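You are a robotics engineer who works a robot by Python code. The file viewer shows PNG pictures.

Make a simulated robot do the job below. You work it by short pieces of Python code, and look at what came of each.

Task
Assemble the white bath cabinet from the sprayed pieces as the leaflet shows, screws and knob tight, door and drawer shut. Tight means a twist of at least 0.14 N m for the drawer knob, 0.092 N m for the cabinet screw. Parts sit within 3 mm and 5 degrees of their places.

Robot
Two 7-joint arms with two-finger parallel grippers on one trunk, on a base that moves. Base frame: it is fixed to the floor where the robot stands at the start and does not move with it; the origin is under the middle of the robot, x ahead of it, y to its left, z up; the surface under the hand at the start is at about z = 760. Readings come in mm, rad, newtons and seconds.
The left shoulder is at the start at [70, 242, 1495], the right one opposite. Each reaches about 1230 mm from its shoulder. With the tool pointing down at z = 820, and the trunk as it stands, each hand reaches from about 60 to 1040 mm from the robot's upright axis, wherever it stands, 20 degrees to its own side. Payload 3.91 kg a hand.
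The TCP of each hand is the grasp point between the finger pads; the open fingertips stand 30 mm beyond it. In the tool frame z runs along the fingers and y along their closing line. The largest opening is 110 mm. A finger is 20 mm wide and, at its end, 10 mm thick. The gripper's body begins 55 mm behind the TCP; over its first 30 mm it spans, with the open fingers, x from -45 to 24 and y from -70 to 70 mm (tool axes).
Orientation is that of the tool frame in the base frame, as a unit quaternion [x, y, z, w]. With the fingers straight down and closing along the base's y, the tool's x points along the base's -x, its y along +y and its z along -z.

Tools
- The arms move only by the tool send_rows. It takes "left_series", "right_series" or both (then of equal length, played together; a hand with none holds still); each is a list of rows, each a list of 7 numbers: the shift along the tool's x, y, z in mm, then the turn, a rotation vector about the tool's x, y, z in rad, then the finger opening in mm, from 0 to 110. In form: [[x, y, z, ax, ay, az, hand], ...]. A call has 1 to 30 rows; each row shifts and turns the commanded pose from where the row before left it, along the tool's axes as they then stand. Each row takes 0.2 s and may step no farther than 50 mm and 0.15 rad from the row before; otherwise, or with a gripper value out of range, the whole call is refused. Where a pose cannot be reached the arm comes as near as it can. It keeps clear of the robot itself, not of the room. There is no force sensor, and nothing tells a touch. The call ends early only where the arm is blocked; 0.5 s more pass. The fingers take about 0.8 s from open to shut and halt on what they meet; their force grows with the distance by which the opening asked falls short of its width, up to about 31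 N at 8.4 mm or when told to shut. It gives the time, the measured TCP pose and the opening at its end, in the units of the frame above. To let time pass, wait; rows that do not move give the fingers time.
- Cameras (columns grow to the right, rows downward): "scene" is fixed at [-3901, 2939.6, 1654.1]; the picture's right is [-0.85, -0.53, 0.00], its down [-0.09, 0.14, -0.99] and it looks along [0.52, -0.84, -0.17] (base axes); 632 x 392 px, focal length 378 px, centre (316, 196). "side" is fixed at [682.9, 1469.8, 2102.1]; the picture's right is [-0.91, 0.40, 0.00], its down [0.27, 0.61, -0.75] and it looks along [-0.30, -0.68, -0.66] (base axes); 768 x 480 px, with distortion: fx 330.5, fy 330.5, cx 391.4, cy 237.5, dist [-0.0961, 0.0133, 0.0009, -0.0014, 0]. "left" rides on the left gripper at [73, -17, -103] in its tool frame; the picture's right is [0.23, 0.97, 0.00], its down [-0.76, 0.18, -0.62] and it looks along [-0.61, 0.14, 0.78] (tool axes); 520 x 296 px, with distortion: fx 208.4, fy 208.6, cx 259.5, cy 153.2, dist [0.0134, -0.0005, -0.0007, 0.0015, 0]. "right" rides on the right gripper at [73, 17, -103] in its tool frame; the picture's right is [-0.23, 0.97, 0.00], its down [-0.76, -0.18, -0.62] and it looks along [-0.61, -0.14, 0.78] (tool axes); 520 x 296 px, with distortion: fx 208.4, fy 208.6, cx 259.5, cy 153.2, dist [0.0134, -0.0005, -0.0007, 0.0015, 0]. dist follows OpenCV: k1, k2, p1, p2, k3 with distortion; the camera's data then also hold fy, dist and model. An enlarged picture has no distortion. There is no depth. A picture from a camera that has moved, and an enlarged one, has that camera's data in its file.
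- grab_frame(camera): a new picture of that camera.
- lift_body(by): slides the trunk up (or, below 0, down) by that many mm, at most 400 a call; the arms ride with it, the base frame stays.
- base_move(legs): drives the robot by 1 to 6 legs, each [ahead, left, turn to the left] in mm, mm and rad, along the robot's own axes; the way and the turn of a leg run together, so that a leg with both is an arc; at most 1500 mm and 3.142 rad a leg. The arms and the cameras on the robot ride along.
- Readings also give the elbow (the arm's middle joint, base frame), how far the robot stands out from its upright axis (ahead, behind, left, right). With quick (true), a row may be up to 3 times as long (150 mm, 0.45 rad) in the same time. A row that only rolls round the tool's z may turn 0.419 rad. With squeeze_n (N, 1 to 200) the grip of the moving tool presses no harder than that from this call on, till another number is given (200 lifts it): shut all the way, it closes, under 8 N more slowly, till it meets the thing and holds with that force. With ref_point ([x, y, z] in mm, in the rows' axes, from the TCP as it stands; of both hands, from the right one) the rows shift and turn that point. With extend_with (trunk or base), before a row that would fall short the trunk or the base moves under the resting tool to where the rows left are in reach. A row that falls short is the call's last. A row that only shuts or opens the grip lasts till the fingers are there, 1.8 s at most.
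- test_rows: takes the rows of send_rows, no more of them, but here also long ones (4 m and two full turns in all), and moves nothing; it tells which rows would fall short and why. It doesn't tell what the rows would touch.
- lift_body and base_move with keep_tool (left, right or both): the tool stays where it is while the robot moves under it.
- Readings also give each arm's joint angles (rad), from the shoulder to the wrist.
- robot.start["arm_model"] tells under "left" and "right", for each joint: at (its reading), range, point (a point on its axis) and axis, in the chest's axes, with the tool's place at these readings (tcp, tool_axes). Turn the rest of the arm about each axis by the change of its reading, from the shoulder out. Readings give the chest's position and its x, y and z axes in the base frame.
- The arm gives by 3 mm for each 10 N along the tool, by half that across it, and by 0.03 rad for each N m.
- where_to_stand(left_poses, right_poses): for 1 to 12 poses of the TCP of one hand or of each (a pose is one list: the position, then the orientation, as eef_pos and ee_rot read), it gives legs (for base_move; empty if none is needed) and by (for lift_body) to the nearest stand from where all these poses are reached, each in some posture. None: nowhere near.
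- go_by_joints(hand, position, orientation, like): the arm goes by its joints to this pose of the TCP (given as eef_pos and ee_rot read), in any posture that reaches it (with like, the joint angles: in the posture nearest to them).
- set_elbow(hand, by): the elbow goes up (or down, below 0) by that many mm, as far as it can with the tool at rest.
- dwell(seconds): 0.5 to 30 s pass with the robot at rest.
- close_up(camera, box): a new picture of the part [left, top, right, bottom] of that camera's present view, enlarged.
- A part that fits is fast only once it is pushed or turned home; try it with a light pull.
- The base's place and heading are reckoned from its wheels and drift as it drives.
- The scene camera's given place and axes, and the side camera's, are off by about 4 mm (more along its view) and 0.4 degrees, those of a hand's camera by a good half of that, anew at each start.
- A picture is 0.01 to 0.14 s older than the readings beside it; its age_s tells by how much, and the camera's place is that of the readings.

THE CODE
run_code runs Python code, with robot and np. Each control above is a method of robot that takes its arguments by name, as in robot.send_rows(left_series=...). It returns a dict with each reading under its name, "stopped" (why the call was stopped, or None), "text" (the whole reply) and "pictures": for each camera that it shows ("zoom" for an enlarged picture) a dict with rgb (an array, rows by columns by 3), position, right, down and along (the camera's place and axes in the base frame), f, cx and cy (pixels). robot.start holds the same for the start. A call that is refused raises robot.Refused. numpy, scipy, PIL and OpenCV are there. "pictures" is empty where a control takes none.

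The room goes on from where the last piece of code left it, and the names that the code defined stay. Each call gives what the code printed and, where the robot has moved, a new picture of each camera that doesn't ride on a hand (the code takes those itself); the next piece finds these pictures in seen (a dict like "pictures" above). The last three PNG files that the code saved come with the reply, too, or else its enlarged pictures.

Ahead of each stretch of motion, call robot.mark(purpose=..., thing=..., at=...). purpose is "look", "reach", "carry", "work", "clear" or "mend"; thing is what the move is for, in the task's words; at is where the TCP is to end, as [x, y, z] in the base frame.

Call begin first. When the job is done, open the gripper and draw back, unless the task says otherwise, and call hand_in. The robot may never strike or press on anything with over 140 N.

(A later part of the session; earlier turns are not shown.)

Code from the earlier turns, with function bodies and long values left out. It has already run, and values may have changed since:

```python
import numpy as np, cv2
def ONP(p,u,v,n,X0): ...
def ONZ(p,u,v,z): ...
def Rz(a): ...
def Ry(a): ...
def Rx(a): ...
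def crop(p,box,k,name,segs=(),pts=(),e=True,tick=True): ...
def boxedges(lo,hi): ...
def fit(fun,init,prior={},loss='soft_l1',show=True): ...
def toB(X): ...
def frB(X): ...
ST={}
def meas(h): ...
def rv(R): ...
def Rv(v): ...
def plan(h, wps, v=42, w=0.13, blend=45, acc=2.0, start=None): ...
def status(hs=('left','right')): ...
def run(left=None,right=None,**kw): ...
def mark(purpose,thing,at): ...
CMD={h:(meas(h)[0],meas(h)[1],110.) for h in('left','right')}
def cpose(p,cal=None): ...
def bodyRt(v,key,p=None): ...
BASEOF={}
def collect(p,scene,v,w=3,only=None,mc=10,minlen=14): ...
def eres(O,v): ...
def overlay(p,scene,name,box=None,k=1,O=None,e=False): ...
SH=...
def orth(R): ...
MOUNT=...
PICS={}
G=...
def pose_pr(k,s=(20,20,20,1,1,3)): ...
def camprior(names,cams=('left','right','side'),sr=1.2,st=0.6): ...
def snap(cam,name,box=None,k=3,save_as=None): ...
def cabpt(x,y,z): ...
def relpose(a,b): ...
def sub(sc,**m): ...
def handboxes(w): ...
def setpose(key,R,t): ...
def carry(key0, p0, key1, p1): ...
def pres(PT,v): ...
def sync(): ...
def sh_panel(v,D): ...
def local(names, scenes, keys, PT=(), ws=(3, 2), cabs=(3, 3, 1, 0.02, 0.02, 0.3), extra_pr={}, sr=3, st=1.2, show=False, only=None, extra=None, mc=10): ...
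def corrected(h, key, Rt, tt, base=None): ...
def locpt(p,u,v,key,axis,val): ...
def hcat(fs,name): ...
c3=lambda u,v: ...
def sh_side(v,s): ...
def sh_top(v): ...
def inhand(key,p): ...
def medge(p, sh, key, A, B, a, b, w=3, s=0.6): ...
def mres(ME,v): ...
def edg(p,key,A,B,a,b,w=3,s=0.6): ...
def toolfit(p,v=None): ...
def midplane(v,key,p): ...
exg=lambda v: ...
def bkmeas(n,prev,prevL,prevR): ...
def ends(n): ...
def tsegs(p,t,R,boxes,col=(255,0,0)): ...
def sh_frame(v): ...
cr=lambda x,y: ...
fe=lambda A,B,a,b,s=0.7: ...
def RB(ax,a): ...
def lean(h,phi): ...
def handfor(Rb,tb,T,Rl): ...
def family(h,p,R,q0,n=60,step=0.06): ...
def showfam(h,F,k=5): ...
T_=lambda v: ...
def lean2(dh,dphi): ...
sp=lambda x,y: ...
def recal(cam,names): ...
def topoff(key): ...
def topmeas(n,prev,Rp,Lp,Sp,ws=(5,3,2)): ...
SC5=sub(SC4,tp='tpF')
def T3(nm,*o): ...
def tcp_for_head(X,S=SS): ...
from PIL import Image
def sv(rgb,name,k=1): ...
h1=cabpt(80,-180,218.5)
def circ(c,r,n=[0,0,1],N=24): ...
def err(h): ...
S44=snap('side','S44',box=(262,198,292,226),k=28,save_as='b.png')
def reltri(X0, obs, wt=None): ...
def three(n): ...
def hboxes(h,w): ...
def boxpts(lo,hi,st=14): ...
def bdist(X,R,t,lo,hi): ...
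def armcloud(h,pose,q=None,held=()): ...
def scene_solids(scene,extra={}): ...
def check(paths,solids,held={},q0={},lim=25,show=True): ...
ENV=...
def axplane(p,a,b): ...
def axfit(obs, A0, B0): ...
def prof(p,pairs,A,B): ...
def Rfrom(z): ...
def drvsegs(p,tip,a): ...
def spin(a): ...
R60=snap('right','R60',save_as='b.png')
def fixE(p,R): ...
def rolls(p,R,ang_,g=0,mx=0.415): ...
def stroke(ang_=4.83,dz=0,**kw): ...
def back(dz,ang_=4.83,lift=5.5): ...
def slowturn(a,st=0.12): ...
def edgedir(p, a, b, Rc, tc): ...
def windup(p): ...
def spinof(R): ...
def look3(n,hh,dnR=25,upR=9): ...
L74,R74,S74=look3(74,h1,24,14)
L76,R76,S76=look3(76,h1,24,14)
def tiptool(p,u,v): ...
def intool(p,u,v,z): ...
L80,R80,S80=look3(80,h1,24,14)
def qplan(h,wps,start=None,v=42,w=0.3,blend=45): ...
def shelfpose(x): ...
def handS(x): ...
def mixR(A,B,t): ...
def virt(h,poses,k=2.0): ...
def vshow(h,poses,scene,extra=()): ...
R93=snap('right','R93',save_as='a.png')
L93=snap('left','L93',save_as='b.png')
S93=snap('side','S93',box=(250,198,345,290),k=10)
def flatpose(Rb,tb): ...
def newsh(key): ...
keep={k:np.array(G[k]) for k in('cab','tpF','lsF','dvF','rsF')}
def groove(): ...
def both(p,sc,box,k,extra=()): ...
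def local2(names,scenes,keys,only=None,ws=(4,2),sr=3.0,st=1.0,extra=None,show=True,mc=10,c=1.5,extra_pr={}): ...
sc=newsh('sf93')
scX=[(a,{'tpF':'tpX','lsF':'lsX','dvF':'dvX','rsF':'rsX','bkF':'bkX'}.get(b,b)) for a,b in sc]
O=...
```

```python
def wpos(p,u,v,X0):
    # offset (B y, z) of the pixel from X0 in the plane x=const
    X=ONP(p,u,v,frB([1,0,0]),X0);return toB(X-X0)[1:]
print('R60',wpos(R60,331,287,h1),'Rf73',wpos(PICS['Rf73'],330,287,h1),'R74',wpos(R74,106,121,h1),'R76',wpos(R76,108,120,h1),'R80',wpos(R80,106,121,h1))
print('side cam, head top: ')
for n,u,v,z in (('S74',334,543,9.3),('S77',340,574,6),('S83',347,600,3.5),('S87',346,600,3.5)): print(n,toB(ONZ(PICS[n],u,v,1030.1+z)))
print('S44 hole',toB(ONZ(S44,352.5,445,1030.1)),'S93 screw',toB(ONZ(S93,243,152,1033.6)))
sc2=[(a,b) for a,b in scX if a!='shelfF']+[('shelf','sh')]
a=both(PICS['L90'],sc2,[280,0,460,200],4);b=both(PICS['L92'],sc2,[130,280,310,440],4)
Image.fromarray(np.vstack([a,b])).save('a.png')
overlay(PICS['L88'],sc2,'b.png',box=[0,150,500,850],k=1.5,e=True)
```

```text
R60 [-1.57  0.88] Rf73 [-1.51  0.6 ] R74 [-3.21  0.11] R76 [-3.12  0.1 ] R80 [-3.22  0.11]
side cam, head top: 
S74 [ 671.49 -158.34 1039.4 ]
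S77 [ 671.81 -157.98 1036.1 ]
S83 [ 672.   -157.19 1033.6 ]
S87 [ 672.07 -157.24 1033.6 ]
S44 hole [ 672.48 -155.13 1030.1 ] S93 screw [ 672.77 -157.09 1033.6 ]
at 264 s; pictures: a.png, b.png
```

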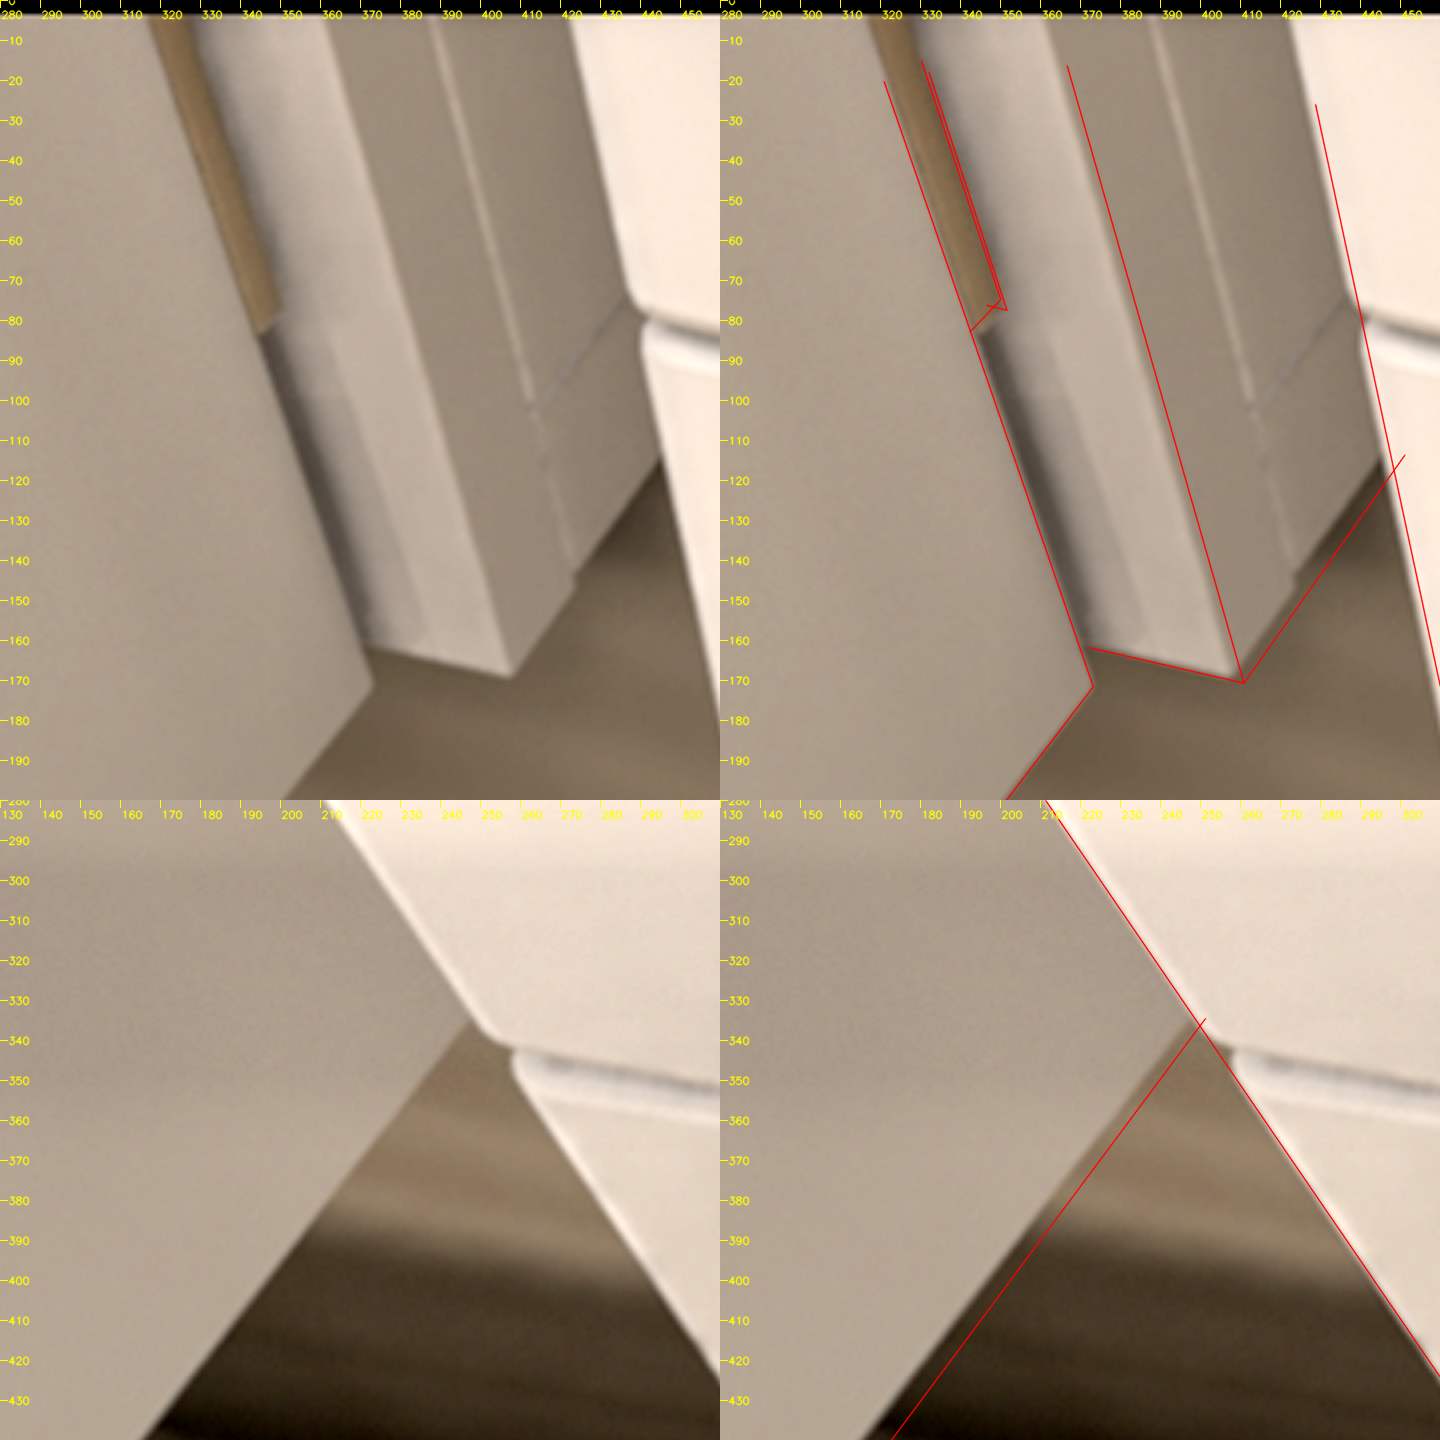

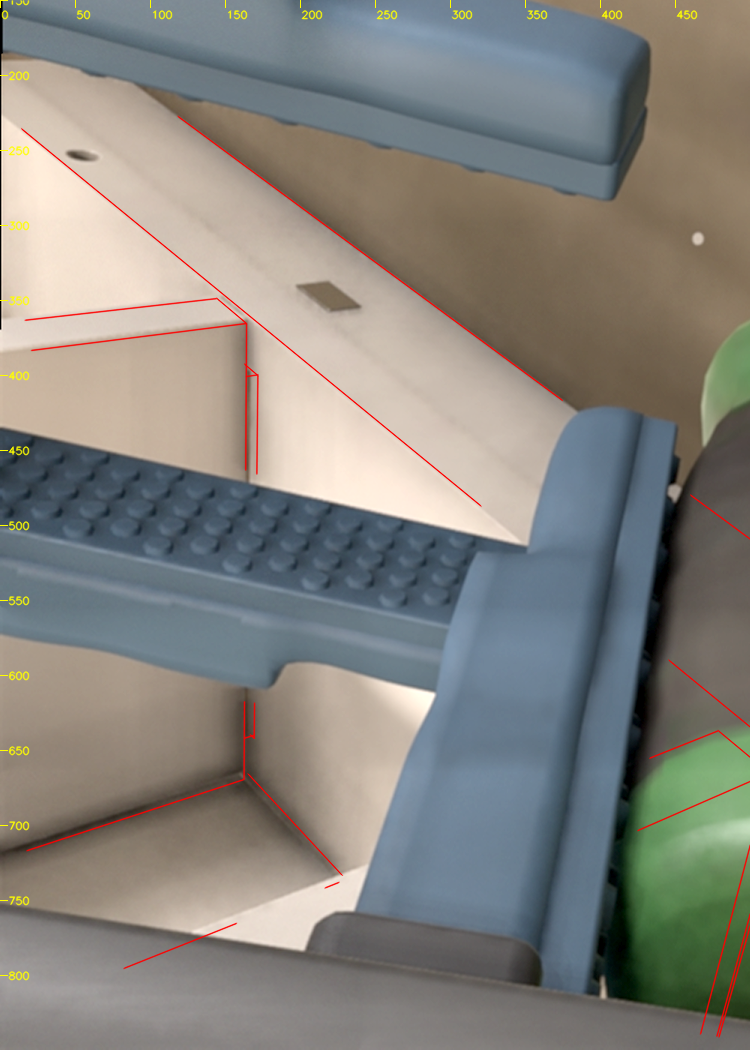

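```python
G['dvX']=np.array([-0.1,-20.0,0,0.4,0,0.1])
SH['grooveD']=lambda v:([],[((0,-7.5,z),(150,-7.5,z)) for z in (91.6,108.4)])
SH['shelfF']=lambda v:([([0,-v['shA']/2,-v['shT']/2],[v['shB'],v['shA']/2,v['shT']/2])],list(boxedges([0.25,-v['shA']/2+0.25,-v['shT']/2+0.25],[v['shB']-0.25,v['shA']/2-0.25,v['shT']/2-0.25])))
def scn(key): return [('base','cab'),('lside','lsX'),('div','dvX'),('rside','rsX'),('back','bkX'),('top','tpX'),('door','do'),('frame','fr'),('shelfF',key)]
R93h=snap('right','R93h',box=(190,0,400,110),k=7)
G['dp_R93h']=G['dp_R93'].copy();sync()
G['sf93']=np.array([-158.2,-99.3,97.8,0.1,0.5,0.1])
def gfit(p,uvR,uvD):
    return None
O=local2(['R93','S93'],[scn('sf93')]*2,{'sf93':(1.5,1.5,1.5,0.3,0.5,0.3),'dvX':(0.3,0.4,0.05,0.3,0.1,0.2)},only=['cab','dvX','rsX','lsX','tpX','do','fr','sf93'],ws=(3,2))
G['dp_R93h']=G['dp_R93'].copy();sync()
def groove():
    E=[]
    for key,s in (('dvX',-1),('rsX',1)):
        R,t=bodyRt(G,key);e=[]
        for z in (91.6,108.4): e+=[((0,7.5*s,z),(150,7.5*s,z)),((0,7.5*s,z),(0,3.5*s,z))]
        e+=[((0,3.5*s,91.6),(0,3.5*s,108.4))]
        E+=[(t+R@a,t+R@b) for a,b in np.array(e)]
    return E
Image.fromarray(np.vstack([both(R93h,scn('sf93'),[110,310,330,560],3,groove()),both(R93h,scn('sf93'),[750,390,970,560],3,groove())])).save('a.png')
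```

```text
sf93 [-158.08, -99.42, 97.57, 0.12, 0.3, -0.08] +- [0.25, 0.29, 0.23, 0.07, 0.1, 0.14]
dvX [-0.06, -20.18, -0.0, 0.55, 0.02, -0.07] +- [0.27, 0.36, 0.05, 0.2, 0.08, 0.19]
dp_R93 [1.84, 1.43, -0.44, -0.76, -0.53, 0.58] +- [0.37, 0.85, 0.31, 0.22, 0.11, 0.26]
dp_S93 [0.05, -0.11, -0.06, 0.09, -0.23, -0.0] +- [0.25, 0.3, 0.25, 0.4, 0.44, 0.48]
rms 0.77 max 2.07
at 264 s; pictures: a.png
```

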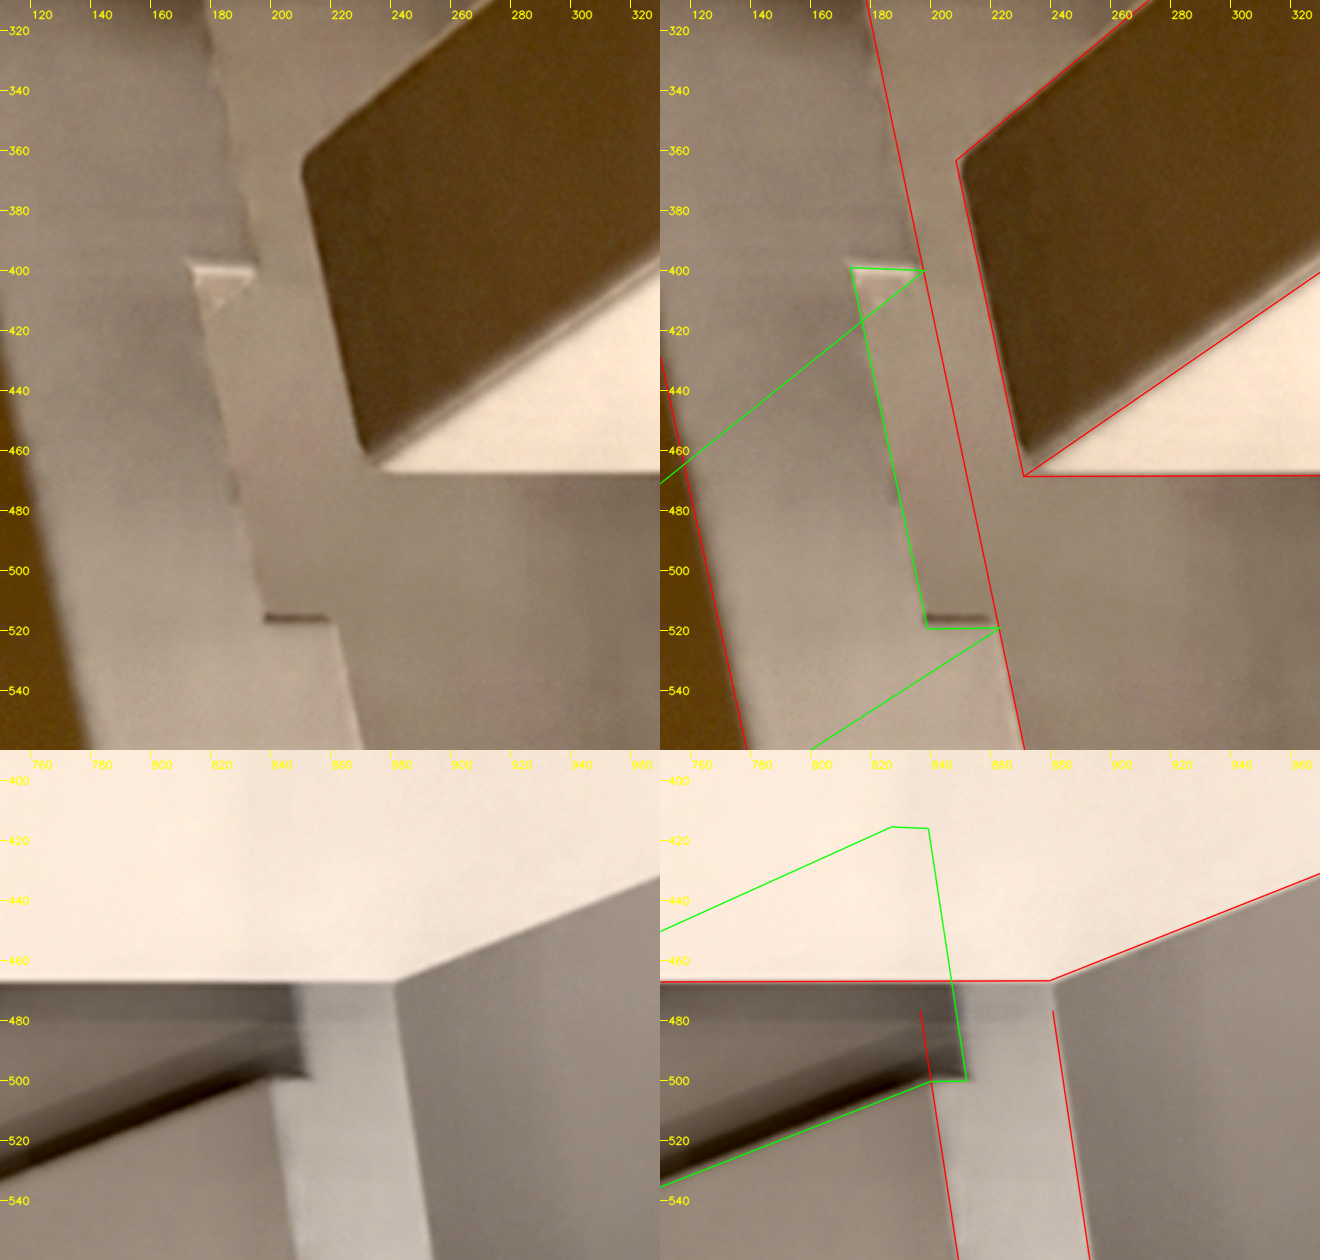

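```python
def relR(a):
    Rc,tc=bodyRt(G,'cab');return Rc@Rz(a[5])@Ry(a[4])@Rx(a[3]),tc+Rc@np.array(a[:3],float)
def moveto(h,key,a,gain=1.0):
    R0,t0=bodyRt(G,key);R1,t1=relR(a);dR=R1@R0.T;p,R,g=CMD[h]
    pn=t1+dR@(p-t0);return p+(pn-p)*gain,Rv(rv(dR)*gain)@R,g
def track2(key,h,new,m0):
    # the held part's pose now, from the hand's motion since the reading m0
    t,R=meas(h);R0,t0=bodyRt(G,key);dR=R@m0[1].T;BASEOF[new]='cab';G[new]=np.zeros(6);setpose(new,dR@R0,t+dR@(t0-m0[0]))
m0=meas('left')
tg=moveto('left','sf93',[-G['shB']-1.8,-101.0,99.9,0,0,0])
mark('carry','shelf',tg[0])
run(left=plan('left',[(tg[0],tg[1],0,5)]))
R94=snap('right','R94');S94=snap('side','S94',box=(250,198,345,290),k=10);R94h=snap('right','R94h',box=(190,0,400,110),k=7)
G['sf94']=np.array([-G['shB']-1.8,-101.0,99.9,0,0,0]);BASEOF['sf94']='cab';G['dp_R94']=G['dp_R93'].copy();sync()
O=local2(['R94','S94'],[scn('sf94')]*2,{'sf94':(1.5,1.5,1.5,0.3,0.3,0.3)},only=['cab','dvX','rsX','lsX','tpX','do','fr','sf94'],ws=(4,2))
G['dp_R94h']=G['dp_R94'].copy();sync()
Image.fromarray(np.vstack([both(R94h,scn('sf94'),[110,340,330,560],3,groove()),both(R94h,scn('sf94'),[750,390,970,560],3,groove())])).save('a.png')
```

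```text
t 265.2 rows 2
left pos [450.3  -4.6 913.1] B [443.37 -78.86 913.1 ] err [-0.59  0.48 -0.84] rot err mrad [-2.4  0.9 -4. ] w 14.9 q [0.658, -0.115, -1.958, 1.447, -0.916, -1.562, 0.25] elbow [300.6, 505.9, 1067.4]
sf94 [-152.1, -100.07, 100.38, -0.06, -0.09, -0.14] +- [0.25, 0.3, 0.22, 0.07, 0.1, 0.14]
dp_R94 [2.07, 1.07, -0.36, -0.72, -0.44, 0.44] +- [0.36, 0.85, 0.3, 0.2, 0.11, 0.25]
dp_S94 [0.02, -0.09, -0.05, 0.11, -0.19, -0.01] +- [0.25, 0.3, 0.25, 0.4, 0.44, 0.48]
rms 0.81 max 2.07
at 265 s; pictures: scene, side, a.png
```

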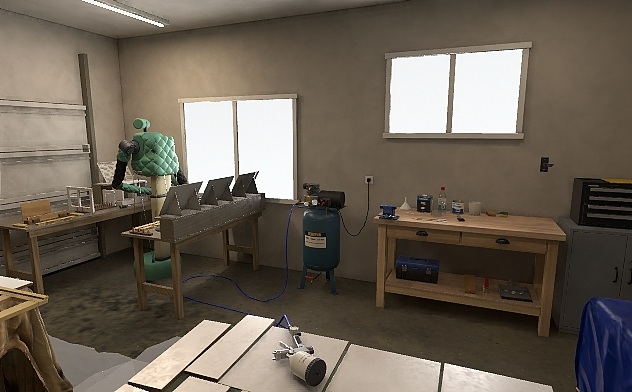

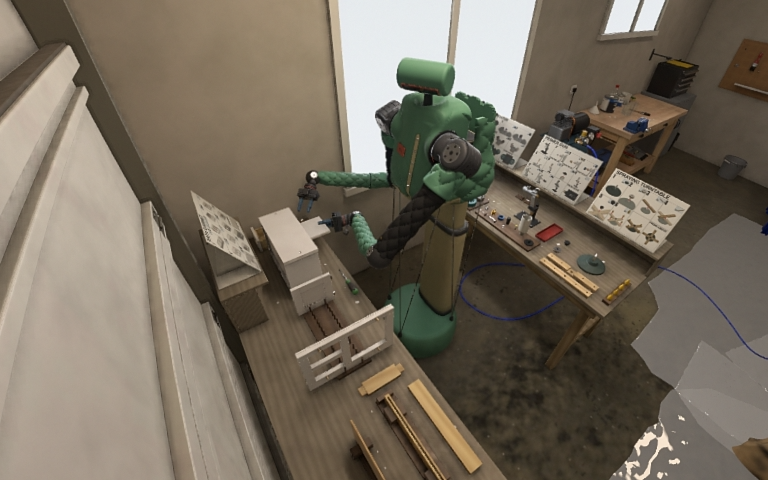

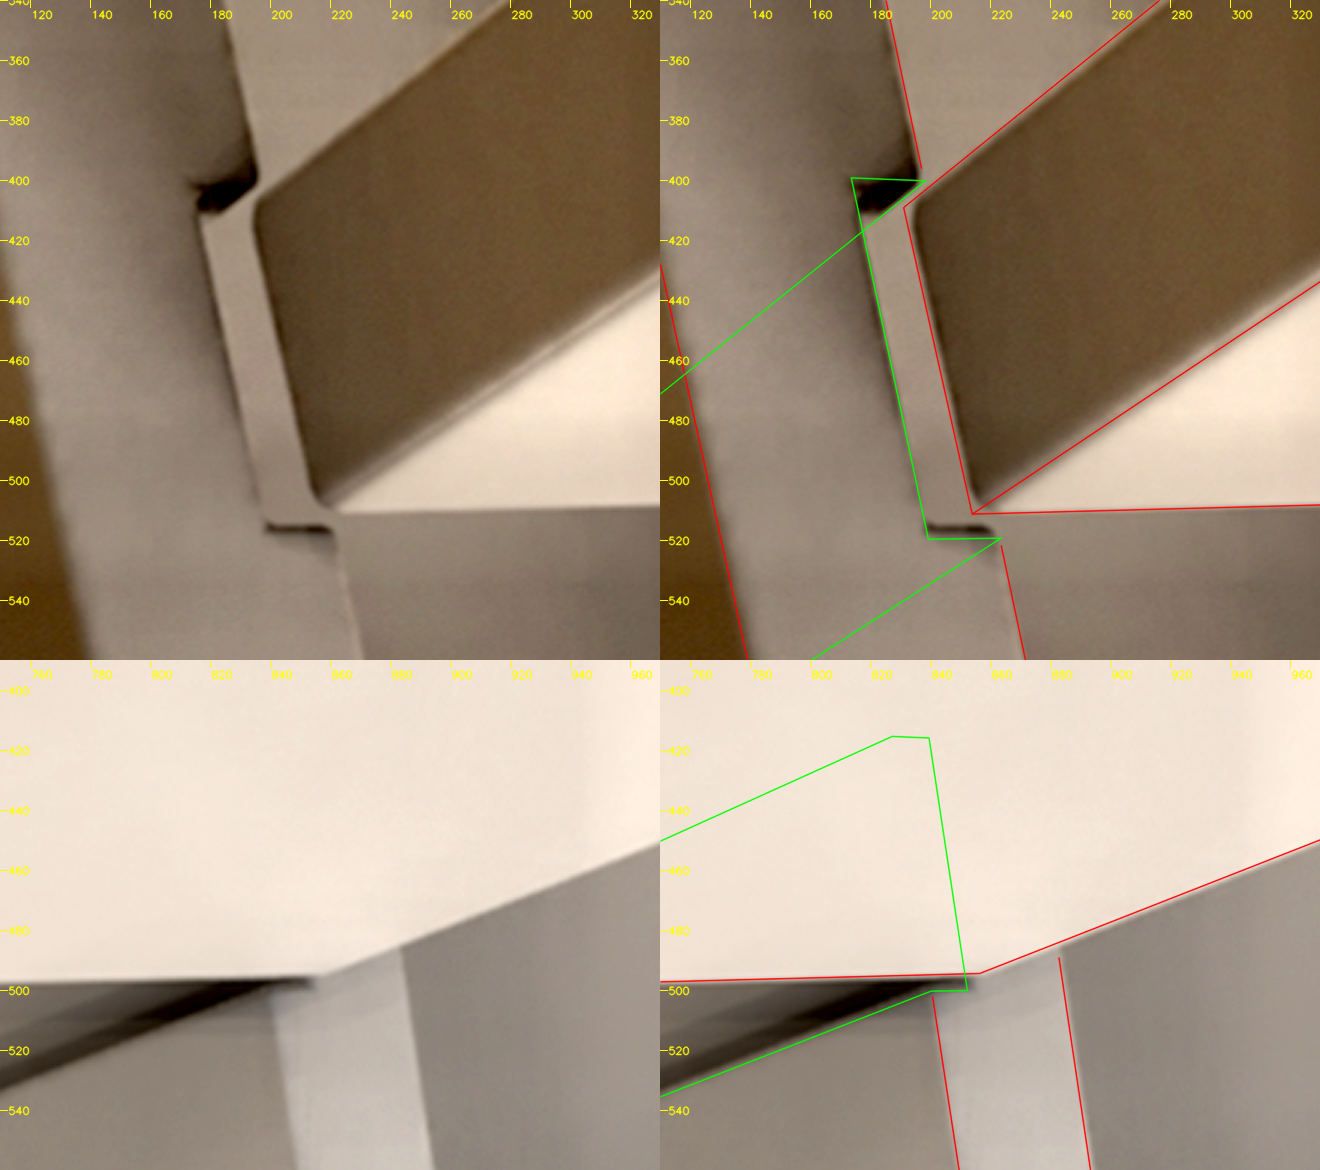

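```python
import inspect, os
import types
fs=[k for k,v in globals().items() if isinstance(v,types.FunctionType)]
print(fs)
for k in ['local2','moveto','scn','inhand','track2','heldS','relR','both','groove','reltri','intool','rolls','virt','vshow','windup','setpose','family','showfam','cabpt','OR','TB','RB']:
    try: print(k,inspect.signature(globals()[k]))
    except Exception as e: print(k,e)
print({k:(np.round(v,2).tolist()) for k,v in G.items() if np.ndim(v)==0})
print([k for k in G if np.ndim(G[k])])
print(list(SH));print(SC5);print(scn('sf94'));print(ENV)
```

```text
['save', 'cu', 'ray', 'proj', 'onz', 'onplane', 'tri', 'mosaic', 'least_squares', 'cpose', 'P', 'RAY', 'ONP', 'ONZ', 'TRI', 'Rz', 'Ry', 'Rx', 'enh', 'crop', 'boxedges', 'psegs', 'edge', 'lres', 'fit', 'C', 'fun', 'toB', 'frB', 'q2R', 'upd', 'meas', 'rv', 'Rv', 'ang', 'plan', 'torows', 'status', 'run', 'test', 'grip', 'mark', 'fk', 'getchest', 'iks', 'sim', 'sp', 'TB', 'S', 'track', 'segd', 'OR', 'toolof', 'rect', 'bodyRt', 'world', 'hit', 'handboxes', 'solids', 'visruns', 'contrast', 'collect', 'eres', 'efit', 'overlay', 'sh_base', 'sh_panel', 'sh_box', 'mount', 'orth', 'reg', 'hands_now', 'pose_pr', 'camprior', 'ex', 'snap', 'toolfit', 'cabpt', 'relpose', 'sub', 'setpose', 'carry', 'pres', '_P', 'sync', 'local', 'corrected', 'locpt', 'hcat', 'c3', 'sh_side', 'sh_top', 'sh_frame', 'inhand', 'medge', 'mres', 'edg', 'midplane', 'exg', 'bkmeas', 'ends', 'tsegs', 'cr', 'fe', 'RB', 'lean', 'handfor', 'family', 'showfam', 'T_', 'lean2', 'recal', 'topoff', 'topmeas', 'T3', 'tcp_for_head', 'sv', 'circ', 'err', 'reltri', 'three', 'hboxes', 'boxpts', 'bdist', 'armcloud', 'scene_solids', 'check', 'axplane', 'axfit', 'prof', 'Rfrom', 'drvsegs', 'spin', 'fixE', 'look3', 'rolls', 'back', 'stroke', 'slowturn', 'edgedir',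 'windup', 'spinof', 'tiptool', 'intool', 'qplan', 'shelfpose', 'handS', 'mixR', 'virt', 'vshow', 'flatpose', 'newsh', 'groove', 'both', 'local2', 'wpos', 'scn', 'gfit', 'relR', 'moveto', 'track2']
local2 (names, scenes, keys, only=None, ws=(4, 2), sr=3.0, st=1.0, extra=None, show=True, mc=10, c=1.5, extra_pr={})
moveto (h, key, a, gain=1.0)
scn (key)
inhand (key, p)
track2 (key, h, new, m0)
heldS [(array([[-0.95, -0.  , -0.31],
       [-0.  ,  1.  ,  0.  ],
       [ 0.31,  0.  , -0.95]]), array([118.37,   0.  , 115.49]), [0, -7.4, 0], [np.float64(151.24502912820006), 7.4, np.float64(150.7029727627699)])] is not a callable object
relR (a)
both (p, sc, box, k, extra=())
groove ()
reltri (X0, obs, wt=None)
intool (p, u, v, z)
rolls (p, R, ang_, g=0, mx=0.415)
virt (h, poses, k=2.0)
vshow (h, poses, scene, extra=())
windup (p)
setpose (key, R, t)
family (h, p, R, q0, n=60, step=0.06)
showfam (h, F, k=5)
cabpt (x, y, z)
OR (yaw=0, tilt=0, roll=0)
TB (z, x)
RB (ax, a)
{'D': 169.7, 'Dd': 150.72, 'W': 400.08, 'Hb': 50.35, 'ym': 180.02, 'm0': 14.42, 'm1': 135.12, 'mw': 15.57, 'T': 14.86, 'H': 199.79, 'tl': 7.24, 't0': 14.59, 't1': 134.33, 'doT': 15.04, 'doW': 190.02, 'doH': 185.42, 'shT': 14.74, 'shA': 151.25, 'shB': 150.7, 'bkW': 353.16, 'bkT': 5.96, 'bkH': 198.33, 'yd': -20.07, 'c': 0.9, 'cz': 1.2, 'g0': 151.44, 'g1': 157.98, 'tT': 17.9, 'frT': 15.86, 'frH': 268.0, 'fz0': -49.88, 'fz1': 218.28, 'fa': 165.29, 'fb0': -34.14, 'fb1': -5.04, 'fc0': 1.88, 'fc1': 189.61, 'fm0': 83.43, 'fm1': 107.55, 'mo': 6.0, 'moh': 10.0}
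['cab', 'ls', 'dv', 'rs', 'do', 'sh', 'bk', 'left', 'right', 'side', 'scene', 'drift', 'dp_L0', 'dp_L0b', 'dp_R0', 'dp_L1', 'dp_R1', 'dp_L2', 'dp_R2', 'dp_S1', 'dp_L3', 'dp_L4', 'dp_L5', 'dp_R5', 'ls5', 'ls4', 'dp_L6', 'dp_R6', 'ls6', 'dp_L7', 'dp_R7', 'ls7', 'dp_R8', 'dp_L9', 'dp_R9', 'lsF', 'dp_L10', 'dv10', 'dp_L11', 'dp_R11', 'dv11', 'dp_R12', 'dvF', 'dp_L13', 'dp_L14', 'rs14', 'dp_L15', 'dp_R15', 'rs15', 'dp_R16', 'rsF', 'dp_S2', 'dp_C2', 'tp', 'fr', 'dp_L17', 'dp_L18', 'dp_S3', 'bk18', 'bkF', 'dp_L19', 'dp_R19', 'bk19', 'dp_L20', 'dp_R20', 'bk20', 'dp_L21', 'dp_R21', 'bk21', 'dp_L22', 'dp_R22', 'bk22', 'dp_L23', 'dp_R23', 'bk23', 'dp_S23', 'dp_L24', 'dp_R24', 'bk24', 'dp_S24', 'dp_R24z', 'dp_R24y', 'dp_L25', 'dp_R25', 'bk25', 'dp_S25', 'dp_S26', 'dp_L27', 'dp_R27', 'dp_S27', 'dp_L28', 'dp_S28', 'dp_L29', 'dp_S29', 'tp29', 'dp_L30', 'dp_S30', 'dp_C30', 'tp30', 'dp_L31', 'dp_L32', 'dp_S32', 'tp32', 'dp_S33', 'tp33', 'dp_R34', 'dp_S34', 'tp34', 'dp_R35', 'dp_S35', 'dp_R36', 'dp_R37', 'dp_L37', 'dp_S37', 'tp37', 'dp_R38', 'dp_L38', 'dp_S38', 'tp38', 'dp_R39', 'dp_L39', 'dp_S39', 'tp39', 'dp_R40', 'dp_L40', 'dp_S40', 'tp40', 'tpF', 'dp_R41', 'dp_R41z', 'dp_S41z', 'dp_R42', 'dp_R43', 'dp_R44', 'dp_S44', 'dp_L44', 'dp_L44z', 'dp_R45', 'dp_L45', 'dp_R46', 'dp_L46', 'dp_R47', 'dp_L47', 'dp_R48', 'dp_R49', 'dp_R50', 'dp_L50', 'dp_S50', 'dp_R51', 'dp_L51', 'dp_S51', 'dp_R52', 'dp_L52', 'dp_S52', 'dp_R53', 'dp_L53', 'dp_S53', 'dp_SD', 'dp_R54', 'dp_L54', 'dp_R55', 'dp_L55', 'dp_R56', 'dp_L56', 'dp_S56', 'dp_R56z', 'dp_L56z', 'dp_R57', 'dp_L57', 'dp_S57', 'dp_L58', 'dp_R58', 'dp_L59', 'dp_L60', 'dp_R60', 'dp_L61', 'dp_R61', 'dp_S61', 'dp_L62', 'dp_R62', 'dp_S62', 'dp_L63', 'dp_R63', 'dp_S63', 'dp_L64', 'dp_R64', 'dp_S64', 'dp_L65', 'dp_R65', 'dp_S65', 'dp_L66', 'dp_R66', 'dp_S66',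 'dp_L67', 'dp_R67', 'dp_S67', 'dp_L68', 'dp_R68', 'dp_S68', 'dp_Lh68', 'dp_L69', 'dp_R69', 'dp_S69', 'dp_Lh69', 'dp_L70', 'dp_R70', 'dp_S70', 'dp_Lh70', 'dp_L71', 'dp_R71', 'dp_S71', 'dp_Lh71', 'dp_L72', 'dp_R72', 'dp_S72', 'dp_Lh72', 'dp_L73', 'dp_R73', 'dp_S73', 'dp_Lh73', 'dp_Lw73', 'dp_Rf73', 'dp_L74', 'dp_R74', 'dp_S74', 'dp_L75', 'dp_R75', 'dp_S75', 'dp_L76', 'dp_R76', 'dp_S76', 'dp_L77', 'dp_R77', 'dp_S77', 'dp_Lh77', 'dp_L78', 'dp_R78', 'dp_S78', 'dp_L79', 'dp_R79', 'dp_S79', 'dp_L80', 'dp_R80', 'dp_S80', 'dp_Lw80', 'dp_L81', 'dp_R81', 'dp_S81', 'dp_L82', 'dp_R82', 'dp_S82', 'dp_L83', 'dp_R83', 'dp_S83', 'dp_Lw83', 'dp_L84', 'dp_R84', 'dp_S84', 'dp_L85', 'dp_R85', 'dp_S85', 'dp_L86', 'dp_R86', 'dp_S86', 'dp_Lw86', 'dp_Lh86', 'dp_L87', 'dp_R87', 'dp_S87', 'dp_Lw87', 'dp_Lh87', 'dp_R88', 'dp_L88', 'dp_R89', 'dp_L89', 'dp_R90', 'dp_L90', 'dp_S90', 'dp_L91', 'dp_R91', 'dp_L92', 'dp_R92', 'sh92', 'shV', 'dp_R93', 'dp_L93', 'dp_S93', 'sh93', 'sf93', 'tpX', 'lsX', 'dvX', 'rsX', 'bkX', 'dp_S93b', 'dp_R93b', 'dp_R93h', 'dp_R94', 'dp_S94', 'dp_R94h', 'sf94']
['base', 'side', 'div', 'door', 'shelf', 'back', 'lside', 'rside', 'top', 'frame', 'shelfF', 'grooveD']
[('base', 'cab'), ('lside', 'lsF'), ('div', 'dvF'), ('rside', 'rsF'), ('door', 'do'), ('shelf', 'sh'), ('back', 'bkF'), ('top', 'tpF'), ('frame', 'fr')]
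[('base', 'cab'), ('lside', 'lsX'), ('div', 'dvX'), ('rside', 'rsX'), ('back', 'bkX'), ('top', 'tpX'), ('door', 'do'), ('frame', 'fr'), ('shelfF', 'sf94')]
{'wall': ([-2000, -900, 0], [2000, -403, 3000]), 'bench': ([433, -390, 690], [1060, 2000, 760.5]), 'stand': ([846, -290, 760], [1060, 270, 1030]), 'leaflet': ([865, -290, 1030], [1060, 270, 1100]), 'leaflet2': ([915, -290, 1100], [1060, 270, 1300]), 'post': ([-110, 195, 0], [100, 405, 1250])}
at 265 s; pictures: none, as the robot has not moved
```

View leaf.png

```text
The path leaf.png is not an absolute path, it should start with `/`. Maybe you meant /leaf.png?
```

```python
print(os.getcwd())
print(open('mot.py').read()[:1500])
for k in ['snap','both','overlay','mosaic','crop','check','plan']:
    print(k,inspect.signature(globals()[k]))
import dis
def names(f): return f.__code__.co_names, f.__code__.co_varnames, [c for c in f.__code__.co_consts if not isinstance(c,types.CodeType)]
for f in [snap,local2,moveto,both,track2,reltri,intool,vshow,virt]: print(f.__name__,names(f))
im=Image.open('leaf.png');print(im.size);im.save('a.png')
```

```text
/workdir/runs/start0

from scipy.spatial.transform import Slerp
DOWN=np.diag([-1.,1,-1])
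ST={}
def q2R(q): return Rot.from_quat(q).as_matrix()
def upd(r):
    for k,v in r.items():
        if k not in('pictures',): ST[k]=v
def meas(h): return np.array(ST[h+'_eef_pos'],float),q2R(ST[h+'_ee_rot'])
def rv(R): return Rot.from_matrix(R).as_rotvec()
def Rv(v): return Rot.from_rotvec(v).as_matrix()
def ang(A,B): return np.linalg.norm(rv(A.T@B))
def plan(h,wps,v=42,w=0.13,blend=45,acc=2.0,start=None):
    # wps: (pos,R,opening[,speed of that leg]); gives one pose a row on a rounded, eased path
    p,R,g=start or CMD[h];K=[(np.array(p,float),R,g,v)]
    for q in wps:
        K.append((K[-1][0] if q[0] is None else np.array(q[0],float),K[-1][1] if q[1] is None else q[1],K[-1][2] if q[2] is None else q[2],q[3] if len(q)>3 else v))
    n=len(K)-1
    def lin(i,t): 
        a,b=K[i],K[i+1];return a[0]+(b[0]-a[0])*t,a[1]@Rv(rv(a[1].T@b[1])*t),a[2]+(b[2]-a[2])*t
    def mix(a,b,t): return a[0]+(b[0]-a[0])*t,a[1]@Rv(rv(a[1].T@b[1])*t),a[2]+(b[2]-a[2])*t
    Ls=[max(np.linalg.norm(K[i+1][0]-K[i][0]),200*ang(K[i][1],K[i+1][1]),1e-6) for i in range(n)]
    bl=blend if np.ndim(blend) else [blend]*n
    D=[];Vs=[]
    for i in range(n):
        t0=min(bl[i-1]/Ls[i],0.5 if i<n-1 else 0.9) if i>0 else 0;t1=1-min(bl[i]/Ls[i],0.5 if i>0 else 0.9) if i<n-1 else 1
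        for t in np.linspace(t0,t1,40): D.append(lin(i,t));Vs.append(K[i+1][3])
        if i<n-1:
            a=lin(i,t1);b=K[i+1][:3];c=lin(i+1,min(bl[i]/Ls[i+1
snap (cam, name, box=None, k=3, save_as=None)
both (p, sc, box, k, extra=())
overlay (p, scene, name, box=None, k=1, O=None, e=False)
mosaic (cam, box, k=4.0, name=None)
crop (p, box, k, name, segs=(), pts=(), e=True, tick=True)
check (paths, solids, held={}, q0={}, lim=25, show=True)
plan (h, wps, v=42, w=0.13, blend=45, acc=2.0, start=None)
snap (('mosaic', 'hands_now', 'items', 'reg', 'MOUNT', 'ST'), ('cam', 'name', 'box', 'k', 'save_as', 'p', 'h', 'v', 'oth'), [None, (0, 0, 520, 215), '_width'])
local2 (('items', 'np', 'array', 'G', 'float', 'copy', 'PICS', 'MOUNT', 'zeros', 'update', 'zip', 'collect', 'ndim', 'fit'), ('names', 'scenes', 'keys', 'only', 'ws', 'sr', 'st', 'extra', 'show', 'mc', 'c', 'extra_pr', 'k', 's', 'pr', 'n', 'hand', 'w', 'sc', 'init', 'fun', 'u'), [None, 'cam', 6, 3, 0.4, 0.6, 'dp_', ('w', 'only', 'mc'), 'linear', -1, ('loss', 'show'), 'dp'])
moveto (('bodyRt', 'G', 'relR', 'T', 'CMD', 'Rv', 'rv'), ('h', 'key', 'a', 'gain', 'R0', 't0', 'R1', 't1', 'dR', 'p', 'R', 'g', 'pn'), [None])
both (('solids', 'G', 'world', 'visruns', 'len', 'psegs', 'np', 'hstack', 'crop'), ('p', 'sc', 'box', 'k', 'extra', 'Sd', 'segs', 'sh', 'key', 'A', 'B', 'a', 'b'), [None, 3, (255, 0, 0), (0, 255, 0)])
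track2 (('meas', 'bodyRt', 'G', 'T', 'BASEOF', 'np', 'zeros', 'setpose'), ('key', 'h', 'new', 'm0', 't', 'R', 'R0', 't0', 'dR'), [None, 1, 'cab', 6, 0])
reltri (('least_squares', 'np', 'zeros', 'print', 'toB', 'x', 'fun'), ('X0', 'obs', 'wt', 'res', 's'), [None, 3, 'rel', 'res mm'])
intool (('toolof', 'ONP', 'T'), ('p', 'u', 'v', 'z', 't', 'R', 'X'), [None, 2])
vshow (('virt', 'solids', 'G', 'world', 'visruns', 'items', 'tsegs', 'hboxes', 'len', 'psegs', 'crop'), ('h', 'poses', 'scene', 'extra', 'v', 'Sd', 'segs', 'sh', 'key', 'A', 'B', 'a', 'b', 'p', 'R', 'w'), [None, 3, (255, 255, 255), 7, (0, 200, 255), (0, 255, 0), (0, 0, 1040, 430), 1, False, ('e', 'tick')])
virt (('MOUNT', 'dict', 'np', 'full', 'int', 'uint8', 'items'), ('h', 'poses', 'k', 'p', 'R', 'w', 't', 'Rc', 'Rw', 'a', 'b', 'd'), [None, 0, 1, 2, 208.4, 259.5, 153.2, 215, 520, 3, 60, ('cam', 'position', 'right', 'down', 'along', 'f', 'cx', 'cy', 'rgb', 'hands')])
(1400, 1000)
at 265 s; pictures: a.png
```

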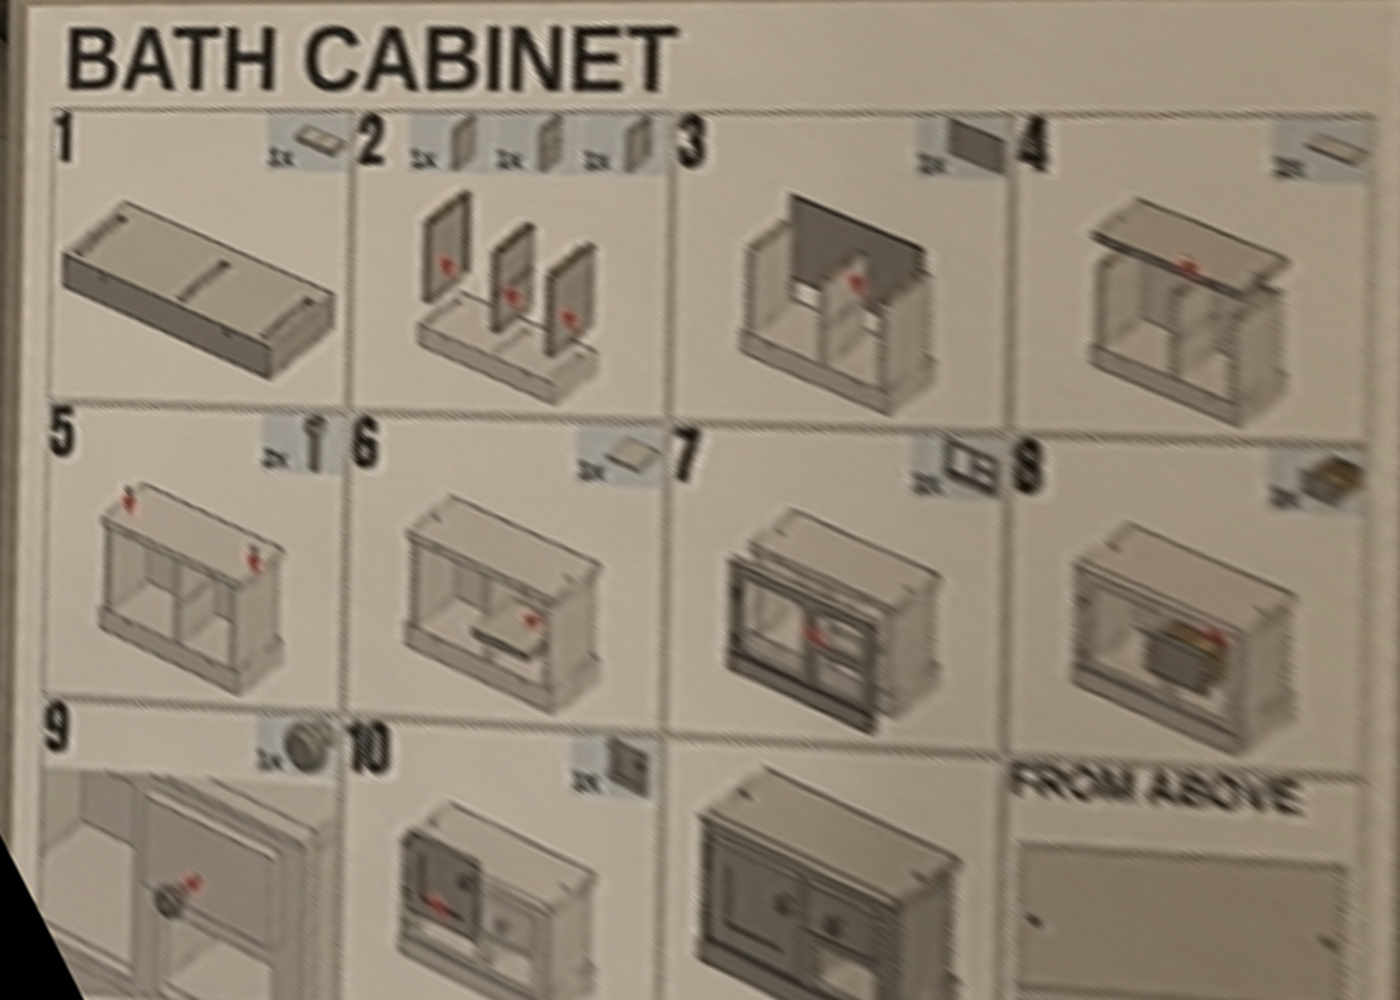

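```python
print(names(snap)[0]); 
pR=snap('right','R95',k=3)
pS=snap('side','S95',box=(250,198,345,290),k=10)
overlay(pR,scn('sf94'),'a.png',e=True)
overlay(pS,scn('sf94'),'b.png',e=True)
pL=snap('left','L95',k=3)
overlay(pL,scn('sf94'),'c.png',e=True)
status()
for k in ['lsF','lsX','dvF','dvX','rsF','rsX','tpF','tpX','bkF','bkX','sf94']: print(k,np.round(G[k],2),BASEOF.get(k) if isinstance(BASEOF.get(k),str) else '')
```

```text
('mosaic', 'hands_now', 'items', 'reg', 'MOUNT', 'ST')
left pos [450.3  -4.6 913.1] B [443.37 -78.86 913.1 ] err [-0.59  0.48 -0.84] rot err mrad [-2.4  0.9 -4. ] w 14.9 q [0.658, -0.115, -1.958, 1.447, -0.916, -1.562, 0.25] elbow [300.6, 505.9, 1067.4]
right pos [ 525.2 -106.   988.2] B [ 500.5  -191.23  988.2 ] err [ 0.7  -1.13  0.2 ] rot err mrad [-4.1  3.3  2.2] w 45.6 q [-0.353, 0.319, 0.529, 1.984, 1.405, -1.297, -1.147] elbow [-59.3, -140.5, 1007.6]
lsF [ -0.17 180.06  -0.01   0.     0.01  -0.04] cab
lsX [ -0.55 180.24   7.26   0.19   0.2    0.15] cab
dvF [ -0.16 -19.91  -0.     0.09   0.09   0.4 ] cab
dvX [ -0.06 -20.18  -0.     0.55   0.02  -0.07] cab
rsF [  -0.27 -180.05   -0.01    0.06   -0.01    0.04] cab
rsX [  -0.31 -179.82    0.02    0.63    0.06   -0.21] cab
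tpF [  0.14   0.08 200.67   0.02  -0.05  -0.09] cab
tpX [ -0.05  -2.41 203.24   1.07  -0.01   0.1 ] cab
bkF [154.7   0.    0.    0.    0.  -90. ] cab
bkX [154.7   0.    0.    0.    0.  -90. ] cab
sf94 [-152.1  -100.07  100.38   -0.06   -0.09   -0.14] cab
at 265 s; pictures: a.png, b.png, c.png
```

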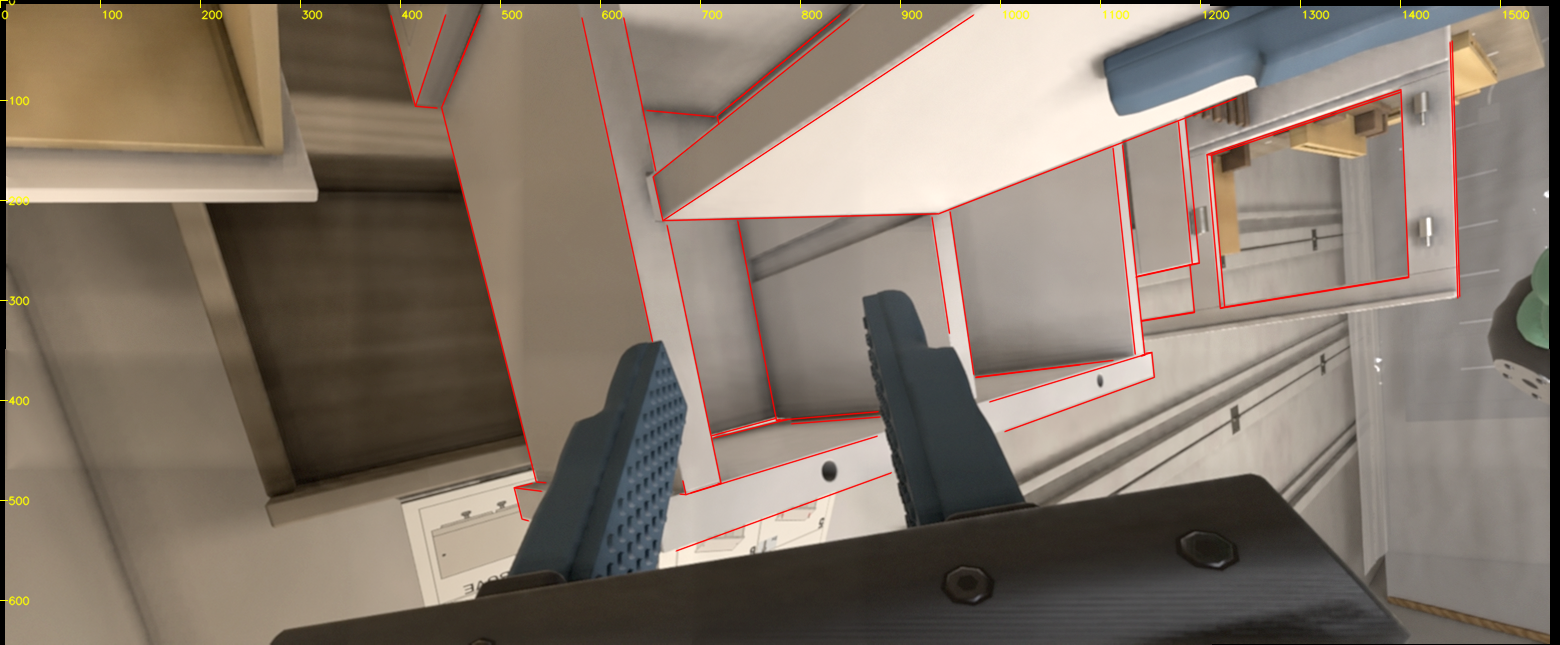

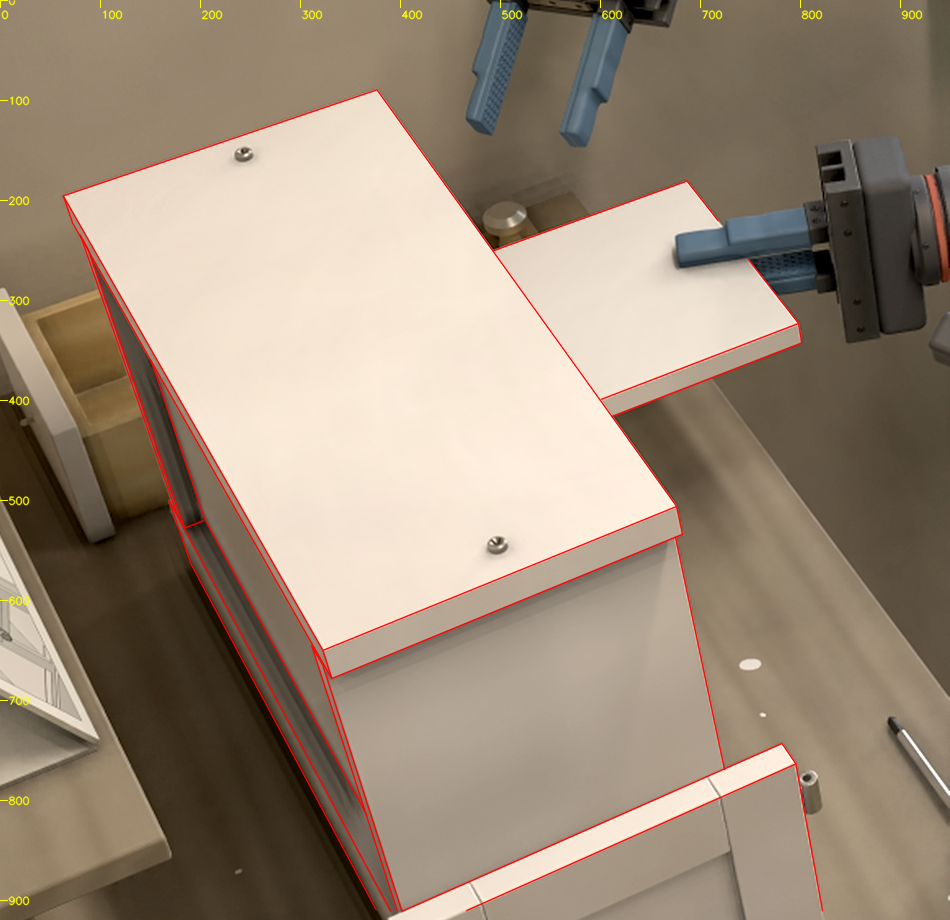

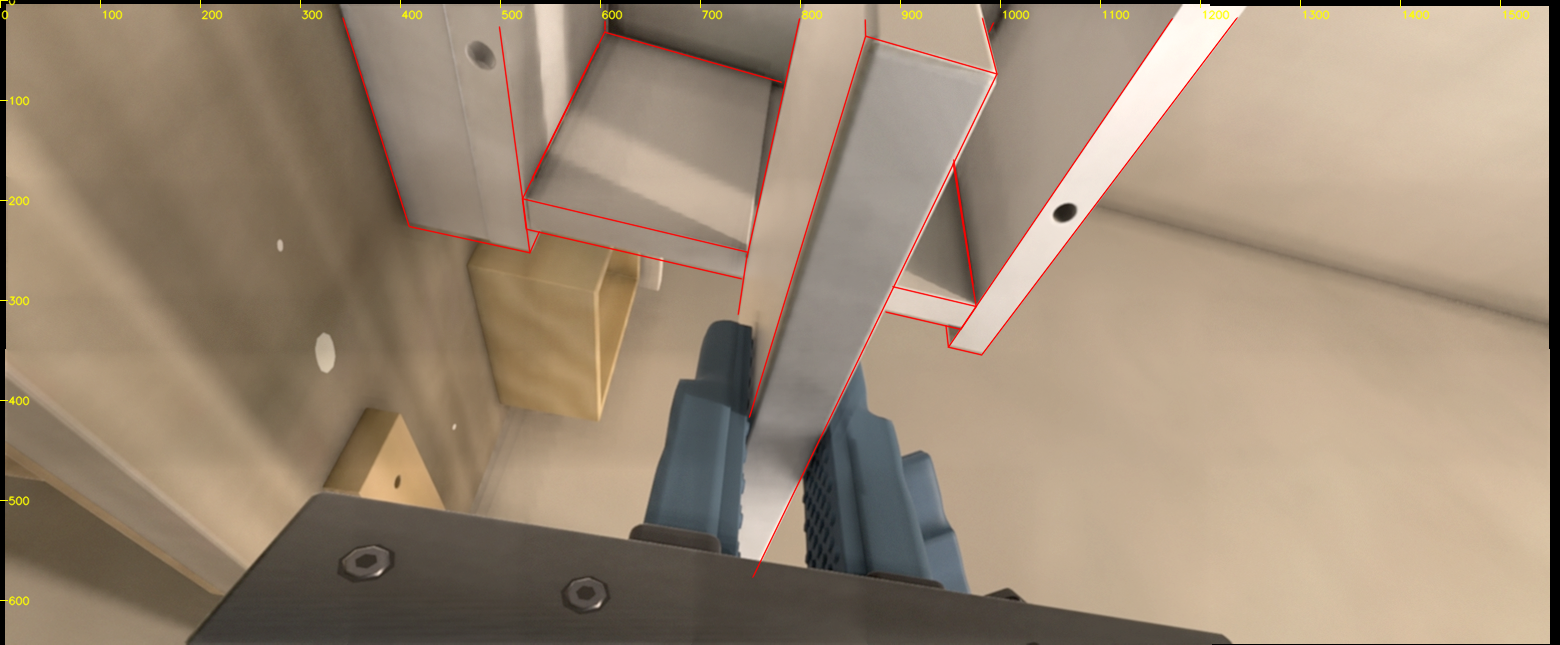

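```python
w1=moveto('left','sf94',[-151.8,-100.95,99.85,0,0,0]); w2=moveto('left','sf94',[-144.5,-100.95,99.85,0,0,0]); w3=moveto('left','sf94',[-25,-100.95,99.85,0,0,0])
print(toB(w1[0]),toB(w2[0]),toB(w3[0]),toB(CMD['left'][0]),w1[2])
m0=meas('left')
pl=plan('left',[(w1[0],w1[1],None,2),(w2[0],w2[1],None,3)],v=3,blend=0.3)
print(len(pl))
SOLX=scene_solids([s for s in scn('sf94') if s[0]!='shelfF'],ENV)
check({'left':plan('left',[w1,w2,w3],v=20)},SOLX,lim=30)
```

```text
[444.19 -80.3  913.4 ] [451.49 -80.27 913.4 ] [570.98 -79.69 913.42] [443.87 -79.43 913.94] 0
5
left N 9 end q [ 0.76 -0.1  -1.88  1.33 -0.84 -1.4   0.32] elbowB [ 421.  444. 1094.] ikerr 0.0 margins {}
at 265 s; pictures: none, as the robot has not moved
```

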